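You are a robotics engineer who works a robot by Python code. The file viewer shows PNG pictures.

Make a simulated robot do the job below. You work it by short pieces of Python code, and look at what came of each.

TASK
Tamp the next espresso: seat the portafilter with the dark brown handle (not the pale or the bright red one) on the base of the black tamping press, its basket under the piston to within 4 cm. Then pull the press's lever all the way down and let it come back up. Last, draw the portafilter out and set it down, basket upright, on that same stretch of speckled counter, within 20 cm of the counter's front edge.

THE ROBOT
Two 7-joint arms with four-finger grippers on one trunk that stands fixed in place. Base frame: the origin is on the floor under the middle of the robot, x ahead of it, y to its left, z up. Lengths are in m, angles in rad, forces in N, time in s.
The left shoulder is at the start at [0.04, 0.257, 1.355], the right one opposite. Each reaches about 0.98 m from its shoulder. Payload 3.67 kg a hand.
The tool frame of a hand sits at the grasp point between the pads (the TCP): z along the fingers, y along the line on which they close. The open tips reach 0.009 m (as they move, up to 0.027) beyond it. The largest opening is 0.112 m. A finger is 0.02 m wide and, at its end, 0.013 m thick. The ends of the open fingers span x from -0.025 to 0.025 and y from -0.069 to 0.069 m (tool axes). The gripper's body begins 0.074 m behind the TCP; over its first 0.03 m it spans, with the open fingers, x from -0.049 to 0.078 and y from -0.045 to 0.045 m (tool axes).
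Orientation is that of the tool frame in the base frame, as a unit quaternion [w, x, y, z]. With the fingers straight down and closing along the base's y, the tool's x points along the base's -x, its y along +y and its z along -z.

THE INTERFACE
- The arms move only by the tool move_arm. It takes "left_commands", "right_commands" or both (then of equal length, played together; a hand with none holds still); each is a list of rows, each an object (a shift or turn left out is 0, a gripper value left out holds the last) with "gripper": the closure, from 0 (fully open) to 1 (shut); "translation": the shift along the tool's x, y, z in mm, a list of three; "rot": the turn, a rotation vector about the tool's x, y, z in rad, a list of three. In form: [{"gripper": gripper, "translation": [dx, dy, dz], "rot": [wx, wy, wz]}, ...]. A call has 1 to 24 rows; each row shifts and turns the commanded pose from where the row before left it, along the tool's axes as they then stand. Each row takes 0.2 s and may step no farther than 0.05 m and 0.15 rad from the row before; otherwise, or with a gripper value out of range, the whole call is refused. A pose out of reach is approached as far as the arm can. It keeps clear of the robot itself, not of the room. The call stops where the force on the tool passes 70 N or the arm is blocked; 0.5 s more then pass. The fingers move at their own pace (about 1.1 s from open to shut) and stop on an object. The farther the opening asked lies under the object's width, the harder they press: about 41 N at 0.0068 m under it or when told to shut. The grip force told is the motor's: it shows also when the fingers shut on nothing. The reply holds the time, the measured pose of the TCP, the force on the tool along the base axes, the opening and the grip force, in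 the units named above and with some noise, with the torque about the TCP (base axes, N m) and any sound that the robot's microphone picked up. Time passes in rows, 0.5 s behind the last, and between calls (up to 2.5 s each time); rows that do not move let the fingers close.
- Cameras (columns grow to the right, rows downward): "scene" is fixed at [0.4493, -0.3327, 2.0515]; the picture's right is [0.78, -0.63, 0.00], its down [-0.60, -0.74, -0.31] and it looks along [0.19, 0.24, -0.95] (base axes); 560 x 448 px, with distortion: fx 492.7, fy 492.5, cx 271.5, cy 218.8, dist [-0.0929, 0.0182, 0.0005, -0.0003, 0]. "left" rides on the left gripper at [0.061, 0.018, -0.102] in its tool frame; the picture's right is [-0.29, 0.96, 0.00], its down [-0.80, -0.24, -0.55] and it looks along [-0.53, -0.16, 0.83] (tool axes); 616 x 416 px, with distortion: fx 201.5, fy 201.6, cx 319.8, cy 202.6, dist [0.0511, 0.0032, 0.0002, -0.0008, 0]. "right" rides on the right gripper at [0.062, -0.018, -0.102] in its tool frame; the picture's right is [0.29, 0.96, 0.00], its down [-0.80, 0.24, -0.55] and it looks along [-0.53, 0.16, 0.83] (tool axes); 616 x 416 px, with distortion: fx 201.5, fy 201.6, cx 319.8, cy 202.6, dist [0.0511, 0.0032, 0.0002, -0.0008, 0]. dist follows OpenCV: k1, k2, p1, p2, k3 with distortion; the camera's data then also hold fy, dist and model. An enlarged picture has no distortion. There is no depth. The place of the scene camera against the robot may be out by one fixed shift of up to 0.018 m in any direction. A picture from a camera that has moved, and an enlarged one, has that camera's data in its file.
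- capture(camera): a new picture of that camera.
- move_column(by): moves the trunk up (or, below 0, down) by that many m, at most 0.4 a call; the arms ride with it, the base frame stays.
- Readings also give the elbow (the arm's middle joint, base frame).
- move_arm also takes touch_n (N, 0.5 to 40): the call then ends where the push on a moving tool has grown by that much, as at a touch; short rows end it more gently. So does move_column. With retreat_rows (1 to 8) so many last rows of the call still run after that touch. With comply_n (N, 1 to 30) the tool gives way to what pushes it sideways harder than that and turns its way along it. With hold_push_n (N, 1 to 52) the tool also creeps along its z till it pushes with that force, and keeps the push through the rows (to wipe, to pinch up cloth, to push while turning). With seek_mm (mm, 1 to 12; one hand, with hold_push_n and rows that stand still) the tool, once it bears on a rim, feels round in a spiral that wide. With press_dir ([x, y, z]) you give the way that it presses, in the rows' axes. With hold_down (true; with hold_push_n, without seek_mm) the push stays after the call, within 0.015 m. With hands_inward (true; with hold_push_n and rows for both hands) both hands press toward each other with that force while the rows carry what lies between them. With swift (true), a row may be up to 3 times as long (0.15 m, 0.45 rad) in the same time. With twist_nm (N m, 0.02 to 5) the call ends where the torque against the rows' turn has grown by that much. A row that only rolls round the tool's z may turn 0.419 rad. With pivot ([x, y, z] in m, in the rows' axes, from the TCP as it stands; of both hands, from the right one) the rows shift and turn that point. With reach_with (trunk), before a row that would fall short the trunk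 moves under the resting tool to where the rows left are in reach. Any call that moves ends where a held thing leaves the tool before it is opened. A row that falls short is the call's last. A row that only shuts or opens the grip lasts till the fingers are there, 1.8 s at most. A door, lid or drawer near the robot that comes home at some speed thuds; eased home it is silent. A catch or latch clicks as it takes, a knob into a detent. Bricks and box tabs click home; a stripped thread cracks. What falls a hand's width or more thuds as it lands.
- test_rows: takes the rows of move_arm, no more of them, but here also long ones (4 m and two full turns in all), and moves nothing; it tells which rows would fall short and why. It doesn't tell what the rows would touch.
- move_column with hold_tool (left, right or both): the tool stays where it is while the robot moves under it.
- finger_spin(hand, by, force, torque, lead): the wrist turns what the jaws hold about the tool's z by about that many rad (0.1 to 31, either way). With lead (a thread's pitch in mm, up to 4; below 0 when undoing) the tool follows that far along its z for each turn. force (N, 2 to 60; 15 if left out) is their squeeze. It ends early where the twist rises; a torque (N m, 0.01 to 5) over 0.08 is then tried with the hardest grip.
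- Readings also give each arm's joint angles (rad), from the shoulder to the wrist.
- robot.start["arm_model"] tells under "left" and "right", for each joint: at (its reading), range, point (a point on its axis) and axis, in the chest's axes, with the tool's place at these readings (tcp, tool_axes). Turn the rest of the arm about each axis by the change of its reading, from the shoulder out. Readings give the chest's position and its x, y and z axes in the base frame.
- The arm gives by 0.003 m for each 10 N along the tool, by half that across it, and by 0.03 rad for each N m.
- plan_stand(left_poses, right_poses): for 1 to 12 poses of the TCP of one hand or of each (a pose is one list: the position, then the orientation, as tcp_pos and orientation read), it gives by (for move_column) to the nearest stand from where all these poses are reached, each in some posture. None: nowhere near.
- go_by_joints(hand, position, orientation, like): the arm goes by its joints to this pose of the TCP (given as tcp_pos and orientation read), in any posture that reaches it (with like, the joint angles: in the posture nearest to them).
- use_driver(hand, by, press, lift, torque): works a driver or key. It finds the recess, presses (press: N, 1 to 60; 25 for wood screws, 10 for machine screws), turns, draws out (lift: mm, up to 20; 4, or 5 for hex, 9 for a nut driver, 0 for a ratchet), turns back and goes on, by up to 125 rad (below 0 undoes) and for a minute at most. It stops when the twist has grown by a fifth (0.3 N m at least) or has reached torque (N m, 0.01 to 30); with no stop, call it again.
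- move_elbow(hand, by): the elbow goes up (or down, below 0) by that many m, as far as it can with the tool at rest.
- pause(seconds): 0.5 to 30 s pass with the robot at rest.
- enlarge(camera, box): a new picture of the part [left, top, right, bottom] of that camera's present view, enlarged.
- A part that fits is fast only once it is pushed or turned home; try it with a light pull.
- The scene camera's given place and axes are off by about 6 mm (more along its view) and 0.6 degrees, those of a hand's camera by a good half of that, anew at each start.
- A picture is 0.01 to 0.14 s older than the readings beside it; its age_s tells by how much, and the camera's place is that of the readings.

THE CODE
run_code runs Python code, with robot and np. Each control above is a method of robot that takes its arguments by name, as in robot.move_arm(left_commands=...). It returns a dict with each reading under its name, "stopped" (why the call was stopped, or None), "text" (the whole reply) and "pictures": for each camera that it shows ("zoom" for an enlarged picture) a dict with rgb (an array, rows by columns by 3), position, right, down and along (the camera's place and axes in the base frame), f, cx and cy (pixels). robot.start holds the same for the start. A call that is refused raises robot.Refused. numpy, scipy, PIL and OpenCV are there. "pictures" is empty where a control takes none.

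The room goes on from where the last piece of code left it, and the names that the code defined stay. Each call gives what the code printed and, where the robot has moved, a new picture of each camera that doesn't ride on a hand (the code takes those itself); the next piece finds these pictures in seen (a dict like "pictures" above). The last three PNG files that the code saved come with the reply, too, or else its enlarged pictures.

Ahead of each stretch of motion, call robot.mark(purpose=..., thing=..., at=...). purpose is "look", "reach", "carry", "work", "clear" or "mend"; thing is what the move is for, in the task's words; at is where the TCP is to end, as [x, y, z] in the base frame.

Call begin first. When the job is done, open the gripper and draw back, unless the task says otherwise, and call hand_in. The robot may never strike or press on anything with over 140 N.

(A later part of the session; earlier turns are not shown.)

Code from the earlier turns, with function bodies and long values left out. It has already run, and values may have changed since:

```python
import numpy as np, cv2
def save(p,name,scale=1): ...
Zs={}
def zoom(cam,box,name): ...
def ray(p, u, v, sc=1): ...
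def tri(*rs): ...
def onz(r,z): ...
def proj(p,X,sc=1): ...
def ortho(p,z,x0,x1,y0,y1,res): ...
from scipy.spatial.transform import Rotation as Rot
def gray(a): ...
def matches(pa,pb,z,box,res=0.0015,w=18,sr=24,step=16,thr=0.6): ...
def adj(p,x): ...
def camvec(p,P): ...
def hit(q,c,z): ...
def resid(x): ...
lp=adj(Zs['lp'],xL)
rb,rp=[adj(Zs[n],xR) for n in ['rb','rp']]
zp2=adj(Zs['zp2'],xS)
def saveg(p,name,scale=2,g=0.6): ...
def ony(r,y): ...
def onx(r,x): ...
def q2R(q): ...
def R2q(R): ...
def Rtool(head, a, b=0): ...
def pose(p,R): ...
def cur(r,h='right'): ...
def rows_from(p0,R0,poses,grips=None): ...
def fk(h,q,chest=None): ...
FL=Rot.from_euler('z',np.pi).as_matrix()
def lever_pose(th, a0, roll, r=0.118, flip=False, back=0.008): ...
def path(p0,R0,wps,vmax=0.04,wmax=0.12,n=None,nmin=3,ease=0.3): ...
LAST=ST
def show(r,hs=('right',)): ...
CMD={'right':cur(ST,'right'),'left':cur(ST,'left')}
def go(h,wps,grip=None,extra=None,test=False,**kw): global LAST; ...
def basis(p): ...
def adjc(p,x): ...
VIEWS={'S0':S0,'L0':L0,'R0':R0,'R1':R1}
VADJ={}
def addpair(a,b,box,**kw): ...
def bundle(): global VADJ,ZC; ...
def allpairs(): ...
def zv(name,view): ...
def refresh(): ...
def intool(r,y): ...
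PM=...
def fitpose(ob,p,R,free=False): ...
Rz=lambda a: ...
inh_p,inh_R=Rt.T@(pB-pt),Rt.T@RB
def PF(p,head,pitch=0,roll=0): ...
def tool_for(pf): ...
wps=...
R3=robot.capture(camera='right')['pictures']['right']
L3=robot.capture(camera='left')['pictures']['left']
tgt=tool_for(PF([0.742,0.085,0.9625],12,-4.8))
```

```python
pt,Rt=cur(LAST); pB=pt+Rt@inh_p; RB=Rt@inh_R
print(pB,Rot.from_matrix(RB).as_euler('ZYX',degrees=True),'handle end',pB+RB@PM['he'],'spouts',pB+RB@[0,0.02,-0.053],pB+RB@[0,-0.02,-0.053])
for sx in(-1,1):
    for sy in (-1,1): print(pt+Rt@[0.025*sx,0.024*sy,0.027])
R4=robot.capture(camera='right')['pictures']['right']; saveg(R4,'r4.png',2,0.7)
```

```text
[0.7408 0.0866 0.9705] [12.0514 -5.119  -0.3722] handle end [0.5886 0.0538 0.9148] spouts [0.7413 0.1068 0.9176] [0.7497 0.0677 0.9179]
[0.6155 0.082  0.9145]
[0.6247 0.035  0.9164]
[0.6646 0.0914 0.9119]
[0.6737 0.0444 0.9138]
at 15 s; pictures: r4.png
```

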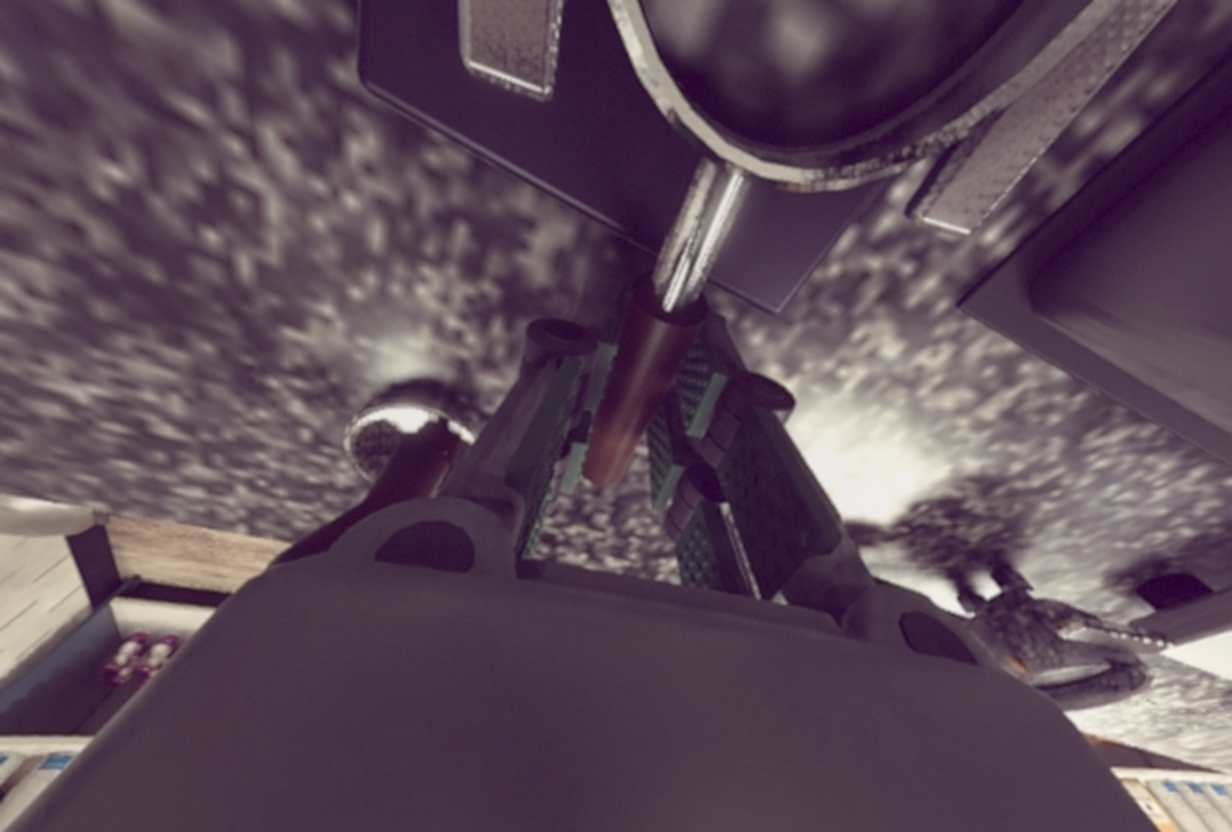

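```python
pt,Rt=cur(LAST); CMD['right']=(pt,Rt)
p1=pt-np.array([0,0,0.0025])
rows=rows_from(pt,Rt,[(p1,Rt),(p1,Rt),(p1,Rt)],[None,None,0.55])
r=robot.move_arm(right_commands=rows); LAST=r; show(r)
CMD['right']=cur(r); CMD['left']=cur(r,'left')
pB,RB=PF([0.741,0.0866,0.9665],12,-4.8)
def left_grasp(pB,RB,a=20,s=0.029,t=0.013):
    hs=pB+RB@PM['hs'];he=pB+RB@PM['he'];u=(he-hs)/np.linalg.norm(he-hs)
    R=RB@Rtool(0,a,0)@FL
    return hs+s*u-(0.027-t)*R[:,2],R
pgL,RgL=left_grasp(pB,RB); preL=pgL-0.075*RgL[:,2]
pr,Rr=CMD['right']
park=(np.array([0.55,-0.22,1.15]),Rtool(25,45,0))
pathR=path(pr,Rr,[(pr+[-0.003,-0.003,0.06],Rr),(np.array([0.60,-0.07,1.08]),Rtool(18,15,2)),park],vmax=0.045,wmax=0.12,ease=0.2)
pathL=path(*CMD['left'],[(np.array([0.56,0.12,1.16]),Rtool(6,15,0)@FL),(preL,RgL)],vmax=0.042)
delay=5
N=max(len(pathR),len(pathL)+delay)
pR=pathR+[pathR[-1]]*(N-len(pathR)); pL=[CMD['left']]*delay+pathL; pL+= [pL[-1]]*(N-len(pL))
for a,b in zip(pR,pL): print(a[0],a[0]-0.2215*a[1][:,2],'|',b[0])
gl=[None]*N; gl[delay]=0.55
rowsR=rows_from(pr,Rr,pR); rowsL=rows_from(*CMD['left'],pL,gl)
print(robot.test_rows(left_commands=rowsL,right_commands=rowsR)['text'])
```

```text
t 16.3 stopped None
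right pos [0.6475, 0.0623, 0.9397] F [0.3, -0.7, -0.5] M [-0.02, 0.01, -0.02] w 0.0506 gf 0.1 
   q [1.241, -0.068, -1.513, 0.763, -1.859, 1.459, 0.66] elbow [0.3706, -0.1989, 1.245] ori [0.023, 0.995, 0.094, -0.027]
chest [0.0062, 0.0025, 1.3559]
  > right joints allow a turn about the tool's z of: [2.443, -3.665]
[0.6472 0.0621 0.9569] [0.6582 0.0733 1.1778] | [0.5257 0.1773 1.3531]
[0.6457 0.0605 0.9869] [0.6566 0.0718 1.2078] | [0.5257 0.1773 1.3531]
[0.6409 0.0514 1.0167] [0.6405 0.0597 1.238 ] | [0.5257 0.1773 1.3531]
[0.6298 0.0201 1.0398] [0.6114 0.0231 1.2605] | [0.5257 0.1773 1.3531]
[ 0.6157 -0.0226  1.0592] [ 0.5794 -0.0255  1.2777] | [0.5257 0.1773 1.3531]
[ 0.6022 -0.0635  1.0767] [ 0.5486 -0.0728  1.2914] | [0.5269 0.1742 1.3406]
[ 0.5912 -0.0959  1.0936] [ 0.5181 -0.1157  1.3018] | [0.5294 0.1687 1.3194]
[ 0.5806 -0.1275  1.1096] [ 0.4883 -0.1588  1.3085] | [0.5337 0.1606 1.2896]
[ 0.5703 -0.1584  1.1243] [ 0.4602 -0.2013  1.3117] | [0.5402 0.1495 1.2515]
[ 0.5603 -0.1886  1.1376] [ 0.4338 -0.2429  1.3112] | [0.5479 0.1376 1.2131]
[ 0.5535 -0.2093  1.146 ] [ 0.4166 -0.2715  1.3087] | [0.5564 0.1252 1.1752]
[ 0.55 -0.22  1.15] [ 0.4081 -0.2862  1.3066] | [0.5657 0.1122 1.1378]
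[ 0.55 -0.22  1.15] [ 0.4081 -0.2862  1.3066] | [0.577  0.0983 1.1011]
[ 0.55 -0.22  1.15] [ 0.4081 -0.2862  1.3066] | [0.5896 0.0841 1.0657]
[ 0.55 -0.22  1.15] [ 0.4081 -0.2862  1.3066] | [0.6002 0.0726 1.0387]
[ 0.55 -0.22  1.15] [ 0.4081 -0.2862  1.3066] | [0.6081 0.0643 1.0199]
[ 0.55 -0.22  1.15] [ 0.4081 -0.2862  1.3066] | [0.6129 0.0594 1.009 ]
every row is in reach
at 16 s; pictures: scene
```

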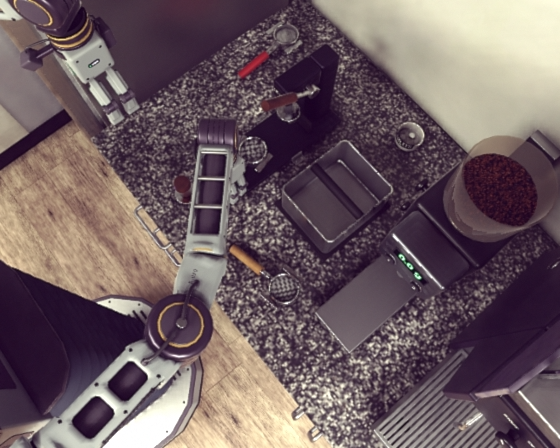

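```python
robot.mark(purpose='reach',thing='portafilter with the dark brown handle (left hand takes over, right hand draws back)',at=[float(v) for v in pgL])
r=robot.move_arm(left_commands=rowsL,right_commands=rowsR); LAST=r; show(r,('left','right'))
CMD['right']=cur(r); CMD['left']=cur(r,'left')
L5=robot.capture(camera='left')['pictures']['left']; saveg(L5,'l5.png',2,0.7)
R5=robot.capture(camera='right')['pictures']['right']; saveg(R5,'r5.png',2,0.7)
```

```text
t 20.9 stopped None
left pos [0.612, 0.0604, 1.0105] F [0.1, -0.2, -0.6] M [-0.01, -0.04, 0.0] w 0.0511 gf 0.1 
   q [1.616, 0.452, -1.969, 1.712, 1.087, -1.183, 1.642] elbow [0.3698, 0.3823, 1.3605] ori [0.214, -0.101, 0.971, 0.022]
right pos [0.5484, -0.2195, 1.1495] F [0.4, 0.3, -0.4] M [-0.01, -0.04, 0.02] w 0.0506 gf 0.1 
   q [1.058, 1.337, -1.182, 2.307, -2.185, 0.899, 0.674] elbow [0.1438, -0.5907, 1.3163] ori [-0.086, 0.902, 0.2, 0.372]
chest [0.0057, -0.0018, 1.3596]
  > left joints allow a turn about the tool's z of: [4.712, -2.443]
  > right joints allow a turn about the tool's z of: [3.316, -3.665]
at 21 s; pictures: scene, l5.png, r5.png
```

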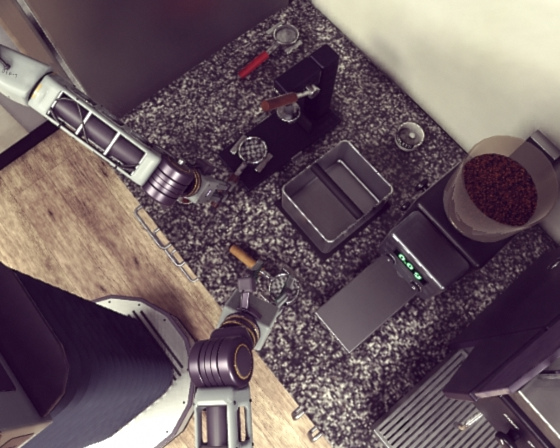

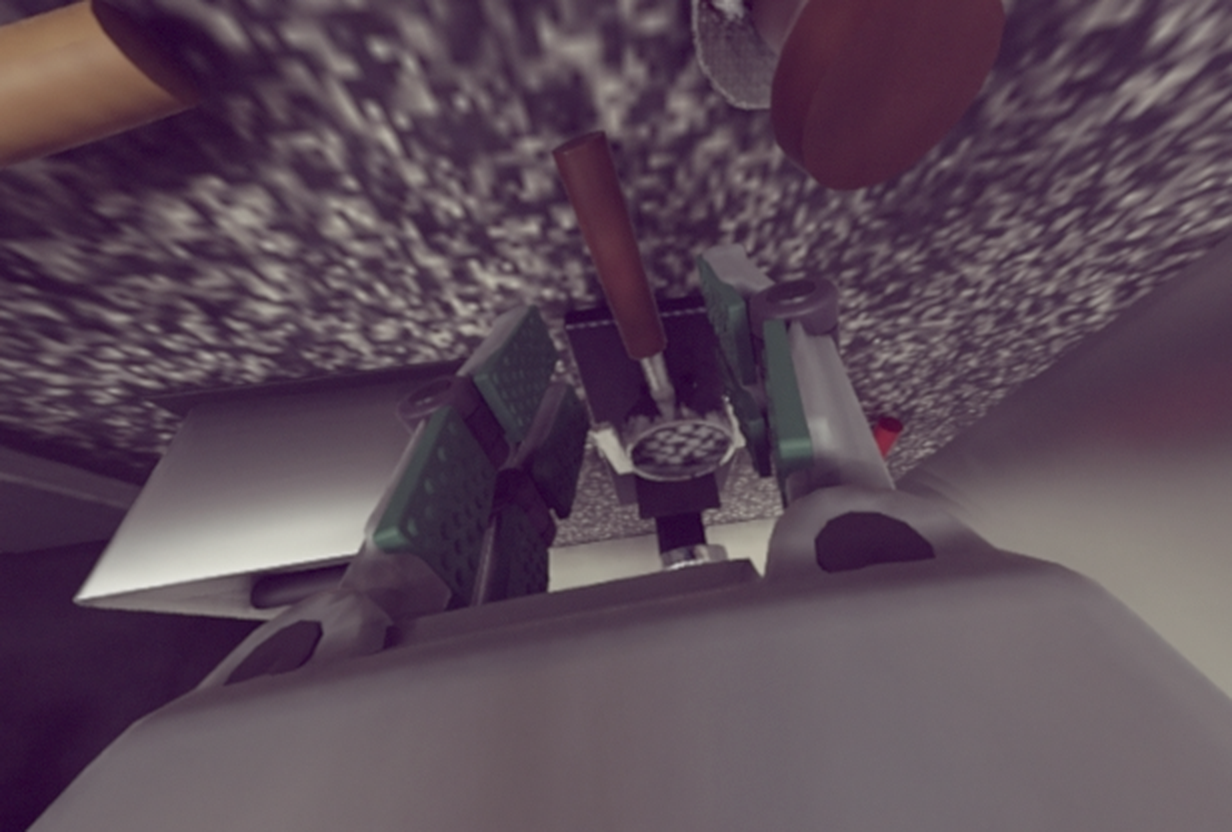

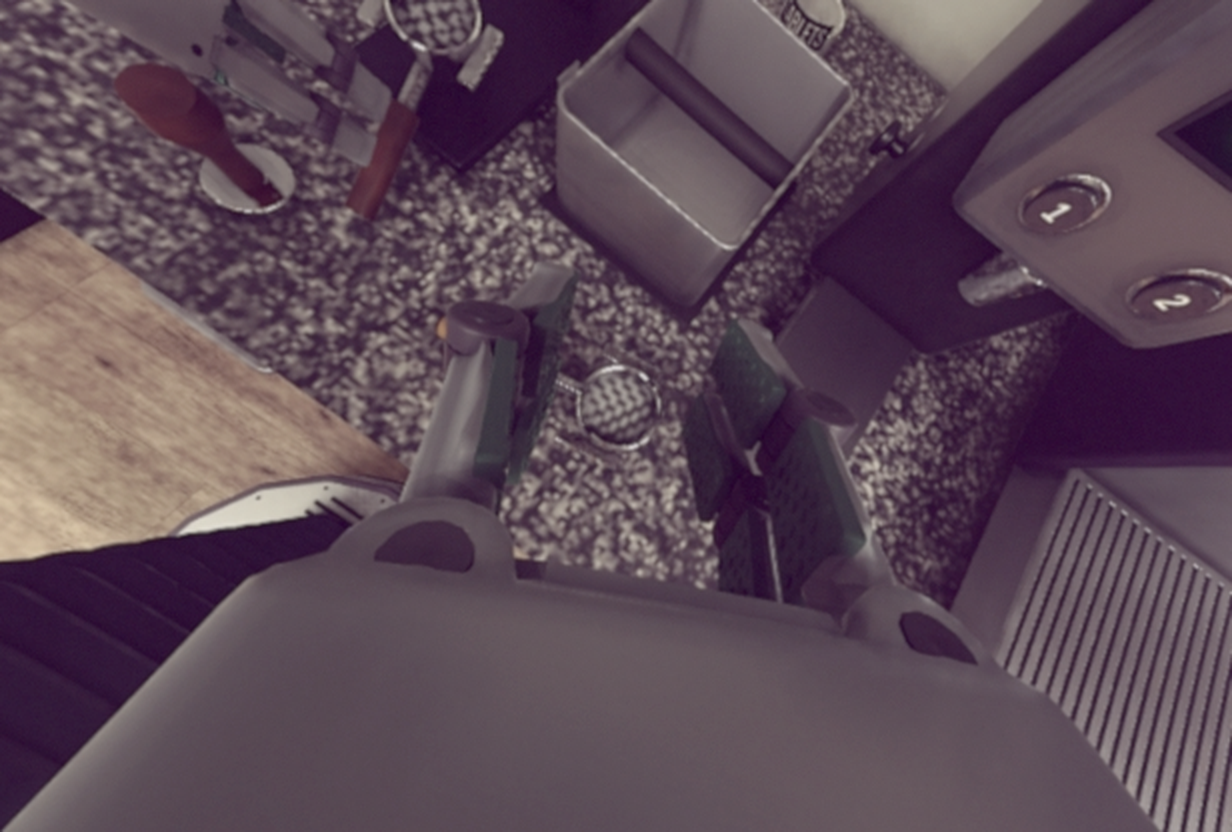

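```python
VIEWS['L5']=L5; VIEWS['R5']=R5
for a in ('S0','L0'): addpair(a,'L5',(0.42,0.9,-0.2,0.42),thr=0.55,step=8)
for a in ('S0','L0'): addpair(a,'R5',(0.42,0.9,-0.6,0.42),thr=0.55,step=10)
bundle();refresh()
zoom('left',[270,160,400,295],'l5z'); saveg(Zs['l5z'],'l5z.png',2,0.7)
zoom('scene',[215,95,320,195],'s5z'); saveg(Zs['s5z'],'s5z.png',2,0.7)
zoom('right',[150,0,290,120],'r5z'); saveg(Zs['r5z'],'r5z.png',2,0.7)
l5z=zv('l5z','L5');s5z=zv('s5z','S0');r5z=zv('r5z','R5')
```

```text
S0 L5 555 509 [0.0016 0.0013 0.    ] [0.0006 0.0019 0.    ]
L0 L5 558 498 [0.0016 0.0015 0.    ] [0.0006 0.0019 0.    ]
S0 R5 544 486 [-0.0004  0.0005  0.    ] [0.0002 0.0003 0.    ]
L0 R5 362 314 [-0.0003  0.0005  0.    ] [0.0002 0.0003 0.    ]
{'S': array([ 0.0191,  0.0078,  0.0034, -0.0062, -0.0061,  0.0109]), 'L': array([ 0.0016,  0.0004,  0.0032, -0.0002,  0.0006, -0.0017]), 'R': array([ 0.001 , -0.0001, -0.002 ,  0.0063,  0.0051,  0.0036])} ZC 0.9006085789777147 +- 0.0009692323118826058 medres 0.04051542720802466 cost 198.11835825034836
[[-0.     -0.     -0.      0.      0.     -0.    ]
 [-0.0001  0.0011  0.      0.0016  0.0011 -0.0002]
 [-0.0002  0.     -0.0006 -0.0009  0.0037 -0.0008]
 [ 0.0002 -0.0009  0.0004  0.0033 -0.0024  0.0018]
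 [-0.0002  0.001  -0.0001 -0.0013 -0.0006 -0.0003]
 [ 0.0003 -0.001   0.0003 -0.0017 -0.0011 -0.0001]
 [ 0.0003 -0.0002  0.0001 -0.0001  0.0001 -0.0001]]
l5z (417, 616, 3) {'position': array([0.5125, 0.0563, 1.0786]), 'right': array([0.0552, 0.9908, 0.1231]), 'down': array([ 0.5319, -0.1335,  0.8362]), 'along': array([ 0.845 ,  0.0193, -0.5344]), 'f': 628.0, 'cx': 261.2, 'cy': 132.4, 'age_s': 0.019}
s5z (445, 560, 3) {'position': array([ 0.4493, -0.3327,  2.0515]), 'right': array([ 0.7787, -0.6274,  0.    ]), 'down': array([-0.5972, -0.7411, -0.3068]), 'along': array([ 0.1925,  0.2389, -0.9518]), 'f': 2173.4, 'cx': 297.6, 'cy': 550.3, 'age_s': 0.055}
r5z (417, 616, 3) {'position': array([ 0.514 , -0.2152,  1.265 ]), 'right': array([ 0.5924, -0.7812,  0.1973]), 'down': array([-0.7639, -0.6224, -0.1706]), 'along': array([ 0.256 , -0.0497, -0.9654]), 'f': 738.6, 'cx': 657.5, 'cy': 706.9, 'age_s': 0.014}
at 21 s; pictures: l5z.png, s5z.png, r5z.png
```

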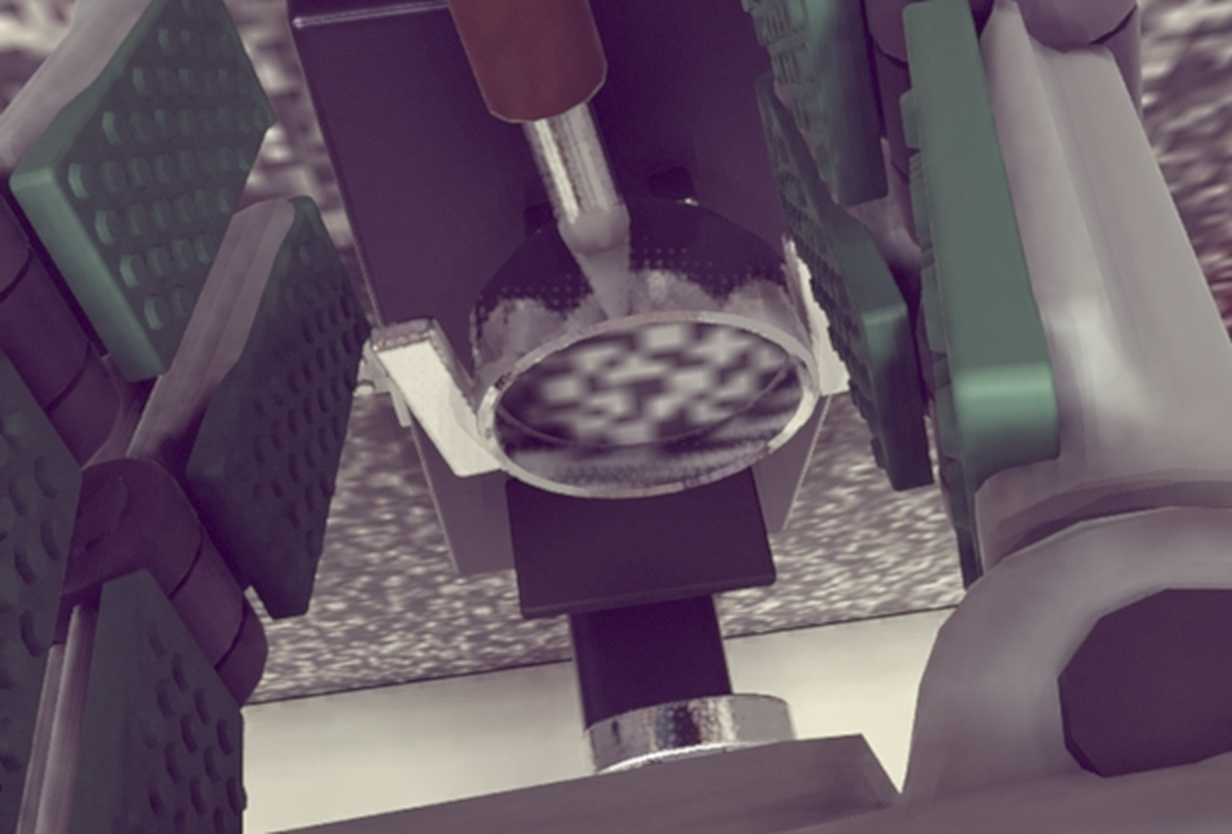

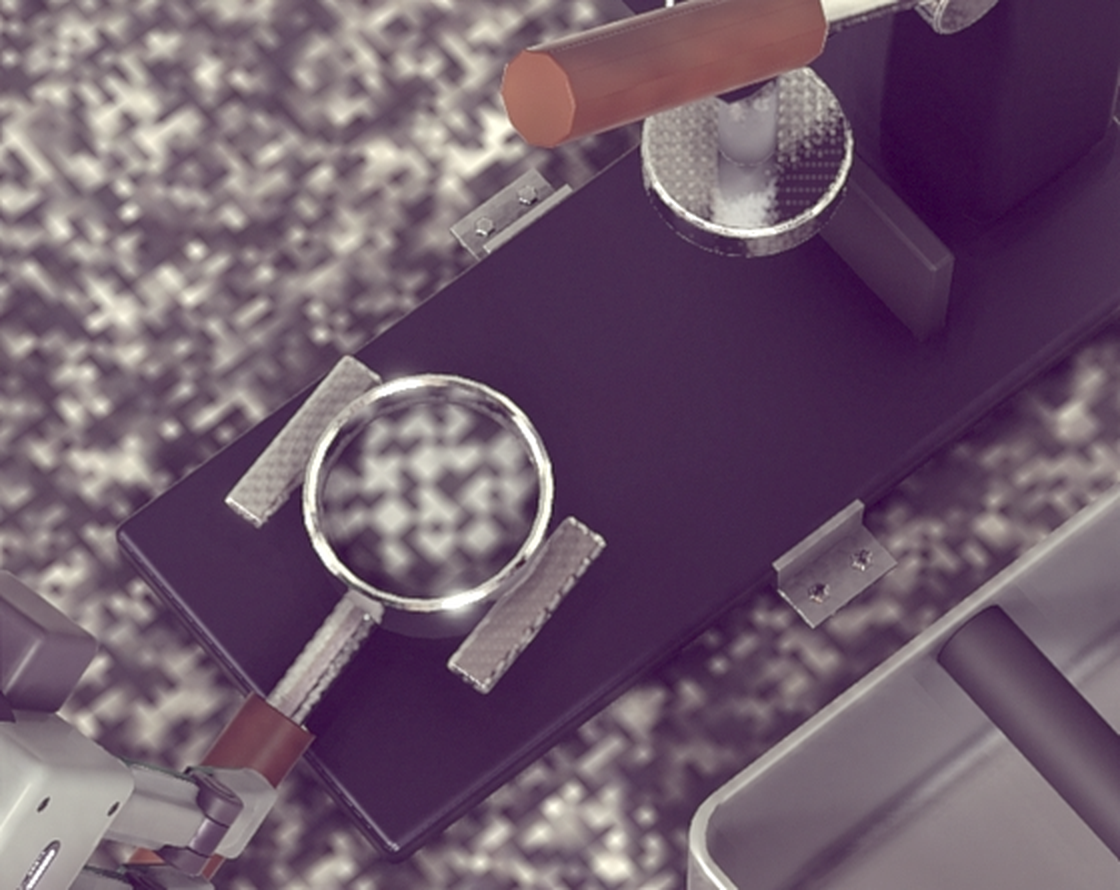

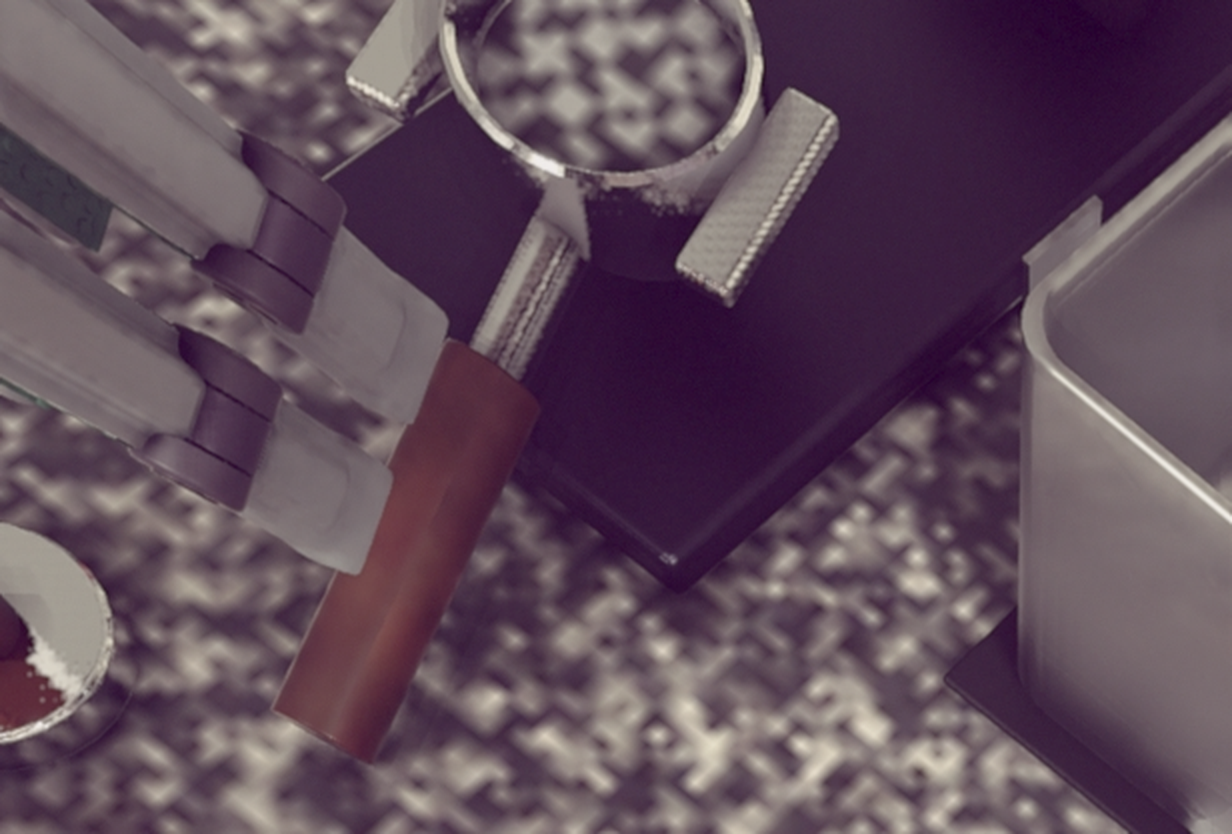

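```python
def ell(pts):
    (cx,cy),ax,an=cv2.fitEllipse(np.array(pts,np.float32)); return cx,cy
print('rim',tri(ray(s5z,428,492,2),ray(l5z,648,404,2)))
print('hs',tri(ray(s5z,282,718,2),ray(r5z,492,375,2),ray(l5z,546,76,2)))
print('he',tri(ray(r5z,322,736,2),ray(VADJ['L5'],579,143,2)))
pB,RB=fitpose([('rim',ray(s5z,428,492,2)),('rim',ray(l5z,648,404,2)),('hs',ray(s5z,282,718,2)),('hs',ray(r5z,492,375,2)),('hs',ray(l5z,546,76,2)),('he',ray(r5z,322,736,2)),('he',ray(VADJ['L5'],579,143,2)),('LF',ray(s5z,347,357,2)),('LB',ray(s5z,226,502,2)),('RF',ray(s5z,605,540,2)),('RB',ray(s5z,485,688,2)),('LB',ray(r5z,347,74,2)),('RB',ray(r5z,727,293,2)),('RF',ray(r5z,832,115,2)),('RB',ray(l5z,373,348,2)),('RF',ray(l5z,458,475,2))],pB,RB)
print('piston top',tri(ray(zp2,472,572,2),ray(lp,640,481,2),ray(rp,557,629,2)))
print('piston bottom centre',onx(ray(l5z,689,727,2),0.860),'front bottom',onx(ray(l5z,686,701,2),0.832),'front top',onx(ray(l5z,690,748,2),0.832), 'sides',onx(ray(l5z,587,738,2),0.86),onx(ray(l5z,791,712,2),0.86))
print('stop top right',tri(ray(zp2,706,724,2),ray(rp,416,558,2),ray(l5z,523,610,2)),'left',onx(ray(l5z,773,577,2),0.894))
print('base FR top',tri(ray(s5z,393,846,2),ray(r5z,668,559,2),ray(l5z,297,21,2)))
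print('lever end',tri(ray(zp2,213,514,2),ray(lp,456,669,2)))
print('lever grip start',tri(ray(zp2,545,410,2),ray(lp,545,692,2)))
print('tamper top',tri(ray(VADJ['S0'],364,366,2),ray(VADJ['R5'],155,90,2),ray(VADJ['L0'],601,252,2)),'base',tri(ray(VADJ['R5'],247,178,2),ray(VADJ['S0'],372,388,2)))
```

```text
rim (array([0.7431, 0.0834, 0.9689]), [0.0007, 0.0007])
hs (array([0.6783, 0.0694, 0.9367]), [0.0014, 0.0007, 0.001])
he (array([0.5916, 0.0515, 0.91  ]), [0.0003, 0.0003])
fit [0.7421 0.0821 0.9698] ZYX deg [12.1727 -6.531   1.5326] res mm [0.6406 1.7965 1.5231 0.4925 1.2895 0.4068 1.1311 0.7739 1.386  1.6732 1.5007 0.7379 0.7916 0.0981 0.8615 0.8989]
piston top (array([0.8608, 0.0907, 1.0153]), [0.0017, 0.001, 0.001])
piston bottom centre [0.86   0.0916 1.0077] front bottom [0.832  0.0893 1.0072] front top [0.832  0.0882 1.018 ] sides [0.86   0.0647 1.0069] [0.86   0.1187 1.0075]
stop top right (array([0.8985, 0.0507, 0.9601]), [0.0018, 0.0019, 0.0011]) left [0.894  0.1285 0.9612]
base FR top (array([0.6824, 0.0275, 0.9126]), [0.0005, 0.0004, 0.0003])
lever end (array([0.7612, 0.0495, 1.1998]), [0.0009, 0.0009])
lever grip start (array([0.8426, 0.0511, 1.1495]), [0.002, 0.002])
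tamper top (array([0.5591, 0.1211, 0.9797]), [0.0028, 0.0017, 0.0017]) base (array([0.5573, 0.1163, 0.9162]), [0.0006, 0.0006])
at 21 s; pictures: none, as the robot has not moved
```

```python
hs=np.array([0.6783,0.0694,0.9367]);he=np.array([0.5916,0.0515,0.911]);u=(he-hs)/np.linalg.norm(he-hs)
RgL=Rtool(11.8,24.6,0)@FL
pgL=hs+0.030*u-(0.027-0.0135)*RgL[:,2]
print(pgL)
CMD['left']=cur(LAST,'left')
robot.mark(purpose='reach',thing='portafilter with the dark brown handle',at=[float(v) for v in pgL])
r=go('left',[(pgL-0.035*RgL[:,2],RgL),(pgL,RgL)],vmax=0.022,extra=[{'gripper':1.0}])
L6=robot.capture(camera='left')['pictures']['left']; saveg(L6,'l6.png',2,0.7)
zoom('scene',[215,95,320,195],'s6z'); saveg(Zs['s6z'],'s6z.png',2,0.7)
zoom('right',[150,0,290,120],'r6z'); saveg(Zs['r6z'],'r6z.png',2,0.7)
```

```text
[0.6446 0.0624 0.9406]
t 23.1 stopped None
left pos [0.6443, 0.0602, 0.9398] F [-1.1, 0.0, 0.9] M [-0.03, 0.21, 0.02] w 0.0212 gf 40.8 
   q [1.515, 0.377, -2.005, 1.52, 1.047, -1.079, 1.599] elbow [0.3756, 0.3558, 1.3217] ori [0.214, -0.102, 0.971, 0.025]
chest [0.0056, -0.0001, 1.3531]
  > left joints allow a turn about the tool's z of: [4.712, -2.443]
   err [-0.0003 -0.0022 -0.0008] [ 0.0058 -0.0039  0.0044]
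s6z (445, 560, 3) {'position': array([ 0.4493, -0.3327,  2.0515]), 'right': array([ 0.7787, -0.6274,  0.    ]), 'down': array([-0.5972, -0.7411, -0.3068]), 'along': array([ 0.1925,  0.2389, -0.9518]), 'f': 2173.4, 'cx': 297.6, 'cy': 550.3, 'age_s': 0.055}
r6z (417, 616, 3) {'position': array([ 0.5145, -0.2157,  1.2655]), 'right': array([ 0.592 , -0.7814,  0.1977]), 'down': array([-0.7639, -0.6221, -0.1714]), 'along': array([ 0.2568, -0.0497, -0.9651]), 'f': 738.6, 'cx': 657.5, 'cy': 706.9, 'age_s': 0.014}
at 23 s; pictures: scene, l6.png, s6z.png, r6z.png
```

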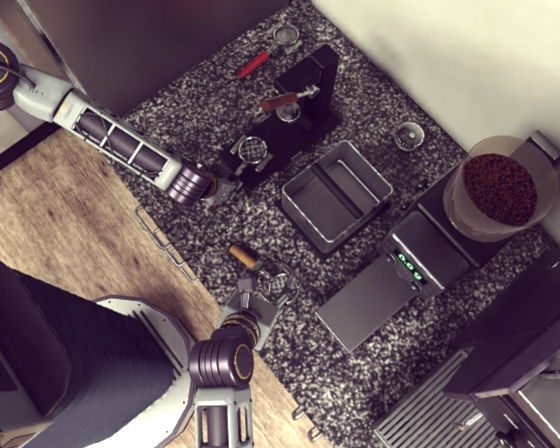

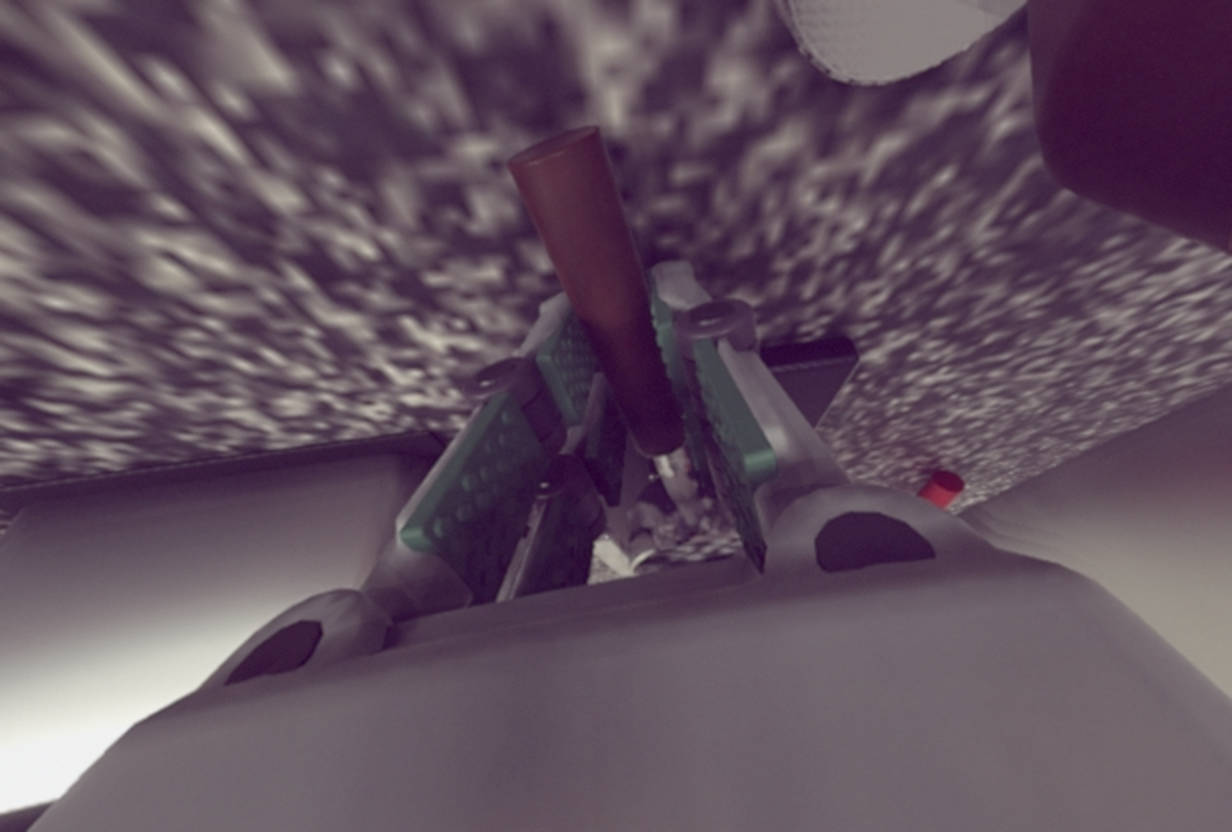

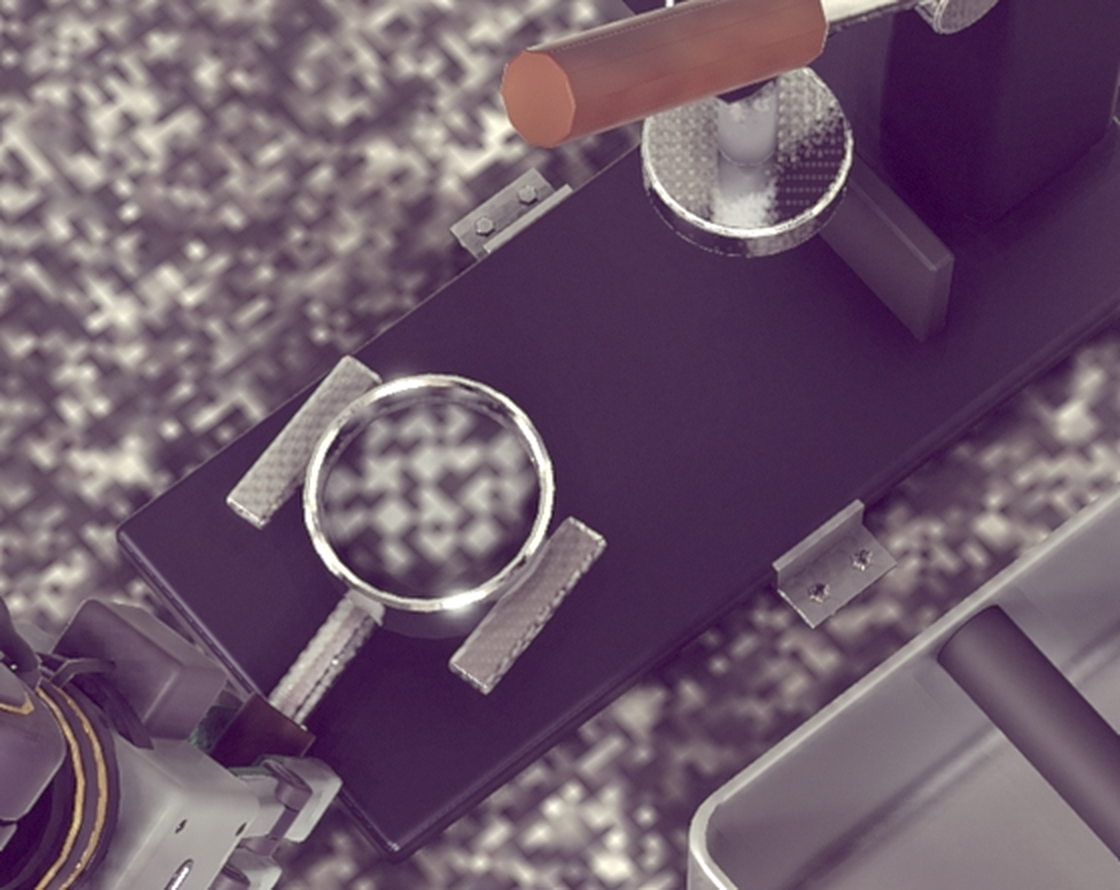

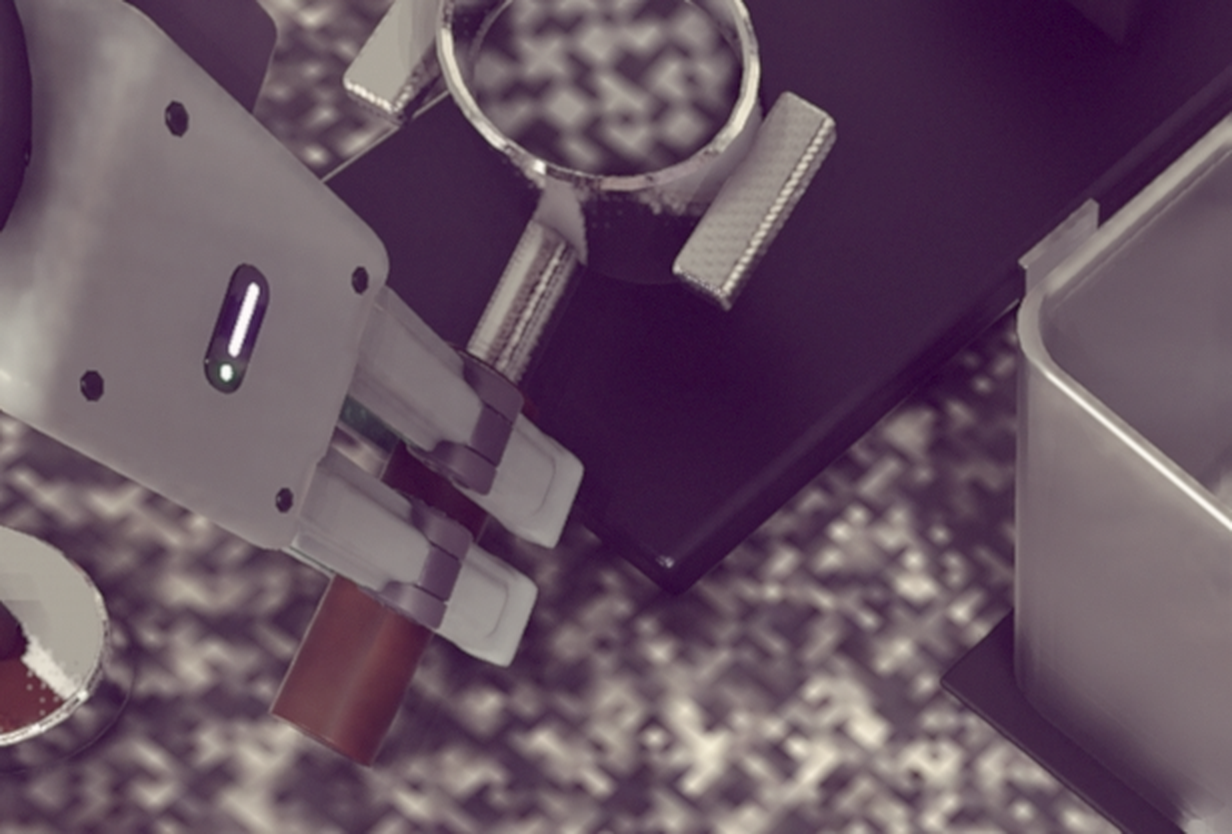

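```python
pB,RB=PF([0.7425,0.0825,0.969],12,-6.3,1.0)
pt,Rt=cur(LAST,'left'); CMD['left']=(pt,Rt)
inh_p,inh_R=Rt.T@(pB-pt),Rt.T@RB
wps=[tool_for(PF([0.752,0.0835,0.977],10.5,-2.5,0.5)),tool_for(PF([0.80,0.088,0.977],4,-1.9)),tool_for(PF([0.853,0.091,0.975],0,-1.9))]
for w in wps: print(w[0],w[0]-0.2215*w[1][:,2])
robot.mark(purpose='carry',thing='portafilter with the dark brown handle, basket under the piston',at=[float(v) for v in tool_for(PF([0.861,0.091,0.968],0,-1.7))[0]])
r=go('left',wps,vmax=0.018,wmax=0.05)
L7=robot.capture(camera='left')['pictures']['left']; saveg(L7,'l7.png',2,0.7)
zoom('scene',[235,75,330,170],'s7z'); saveg(Zs['s7z'],'s7z.png',2,0.7)
```

```text
[0.6516 0.0633 0.9546] [0.5731 0.0495 1.1612]
[0.6977 0.0791 0.9556] [0.6202 0.0763 1.1631]
[0.7504 0.0893 0.9536] [0.6728 0.0919 1.1611]
t 25.5 stopped None
left pos [0.7513, 0.0909, 0.9537] F [-0.5, 0.0, -6.0] M [0.02, 0.38, -0.02] w 0.0212 gf 40.8 
   q [1.454, 0.311, -1.892, 1.086, 1.353, -0.958, 0.918] elbow [0.3793, 0.3385, 1.3094] ori [0.172, -0.001, 0.985, -0.007]
chest [0.007, -0.0021, 1.3574]
  > left joints allow a turn about the tool's z of: [3.84, -2.094]
   err [0.0009 0.0016 0.0001] [-0.0016  0.0118 -0.0006]
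s7z (445, 560, 3) {'position': array([ 0.4493, -0.3327,  2.0515]), 'right': array([ 0.7787, -0.6274,  0.    ]), 'down': array([-0.5972, -0.7411, -0.3068]), 'along': array([ 0.1925,  0.2389, -0.9518]), 'f': 2277.5, 'cx': 228.4, 'cy': 671.3, 'age_s': 0.052}
at 25 s; pictures: scene, l7.png, s7z.png
```

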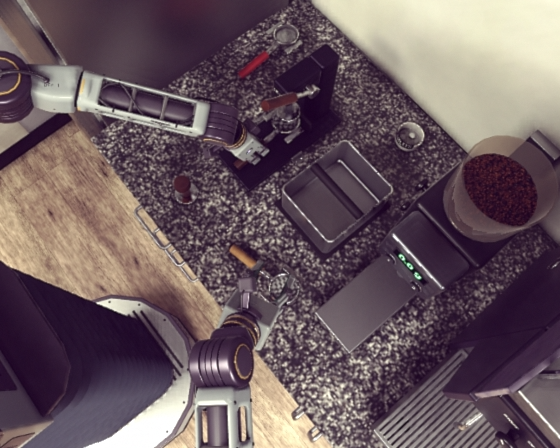

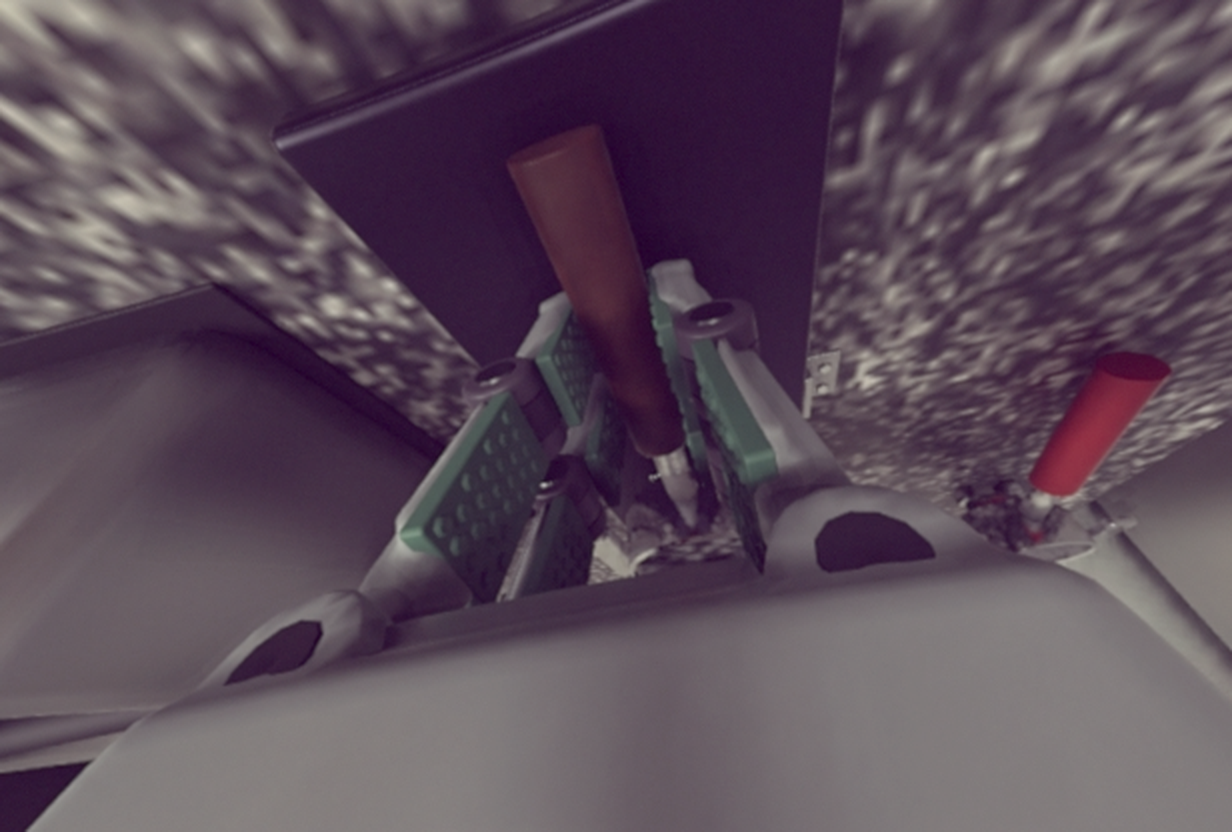

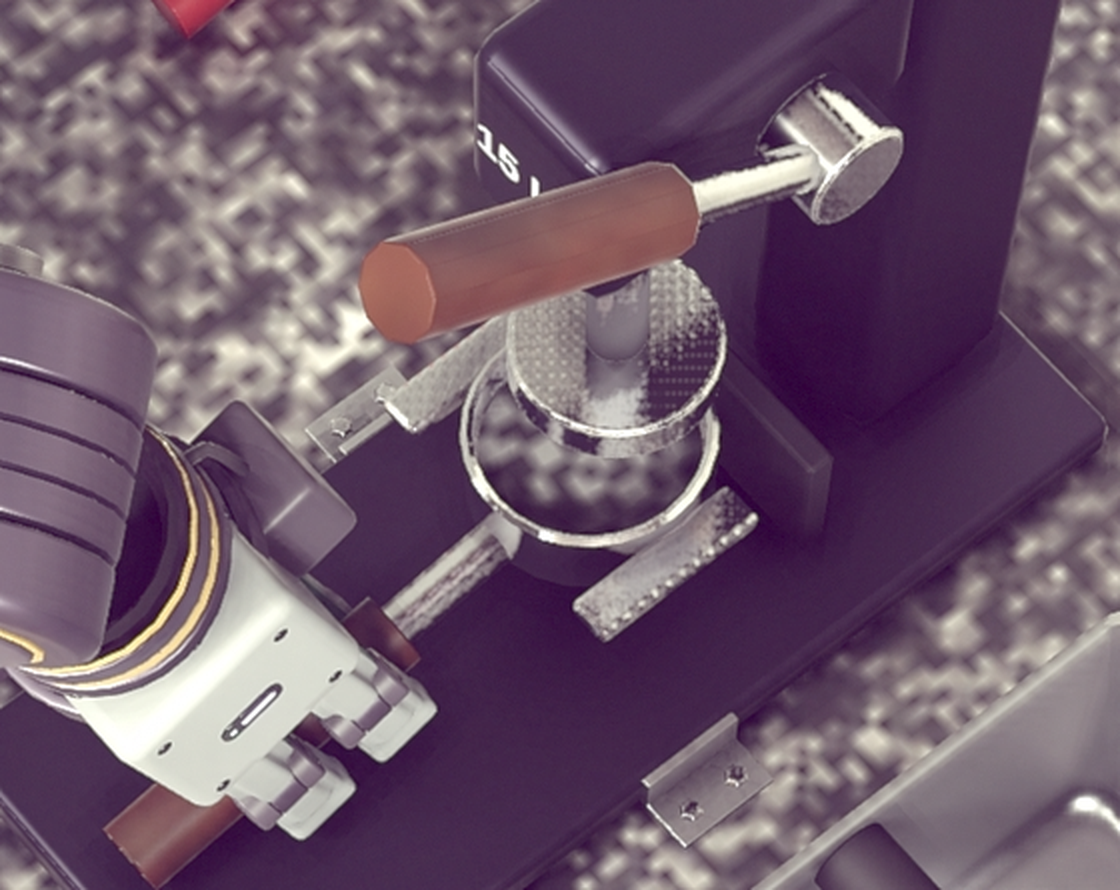

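```python
s7z=zv('s7z','S0')
pt,Rt=cur(LAST,'left'); pe=pt+Rt@inh_p; print('expected',pe,Rot.from_matrix(Rt@inh_R).as_euler('ZYX',degrees=True))
def circ(p,pts,z,sc=2):
    P=np.array([onz(ray(p,*uv,sc),z) for uv in pts])[:,:2]
    c=np.linalg.lstsq(np.c_[2*P,np.ones(len(P))],(P**2).sum(1),rcond=None)[0]
    return c[:2],np.sqrt(c[2]+c[:2]@c[:2])
print('rim',circ(s7z,[(460,430),(472,383),(470,478),(510,525),(585,548),(660,530),(705,485),(720,435)],pe[2]))
print('piston',circ(s7z,[(506,345),(520,392),(560,427),(615,439),(675,423),(715,385),(727,335),(712,290),(682,260)],1.0165))
print('lugs',onz(ray(s7z,380,392,2),pe[2]-0.005),onz(ray(s7z,606,637,2),pe[2]-0.005),onz(ray(s7z,758,517,2),pe[2]-0.005))
print('stop corner',onz(ray(s7z,815,472,2),0.961))
```

```text
expected [0.8542 0.0926 0.9738] [-0.032  -1.2235 -0.0945]
rim (array([0.8535, 0.0907]), np.float64(0.03420612582143457))
piston (array([0.8598, 0.0891]), np.float64(0.028407485238275472))
lugs [0.8201 0.1372 0.9688] [0.8203 0.0439 0.9688] [0.8733 0.0451 0.9688]
stop corner [0.8966 0.0485 0.961 ]
at 25 s; pictures: none, as the robot has not moved
```

```python
pt,Rt=cur(LAST,'left')
ps=[(pt+[0.0035,-0.001,-0.001],Rt),(pt+[0.0062,-0.0015,-0.003],Rt),(pt+[0.0065,-0.0015,-0.005],Rt),(pt+[0.0065,-0.0015,-0.0065],Rt)]
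r=robot.move_arm(left_commands=rows_from(pt,Rt,ps)); LAST=r; show(r,('left',))
zoom('scene',[235,75,330,170],'s8z'); saveg(Zs['s8z'],'s8z.png',2,0.7)
```

```text
t 26.3 stopped None
left pos [0.7559, 0.0884, 0.9509] F [1.8, 0.0, 1.9] M [-0.02, 0.65, -0.01] w 0.0212 gf 40.9 
   q [1.44, 0.29, -1.881, 1.04, 1.36, -0.951, 0.894] elbow [0.3809, 0.3271, 1.3026] ori [0.173, 0.0, 0.985, -0.009]
chest [0.0067, -0.0022, 1.3571]
  > left joints allow a turn about the tool's z of: [3.84, -2.094]
s8z (445, 560, 3) {'position': array([ 0.4493, -0.3327,  2.0515]), 'right': array([ 0.7787, -0.6274,  0.    ]), 'down': array([-0.5972, -0.7411, -0.3068]), 'along': array([ 0.1925,  0.2389, -0.9518]), 'f': 2277.5, 'cx': 228.4, 'cy': 671.3, 'age_s': 0.035}
at 26 s; pictures: scene, s8z.png
```

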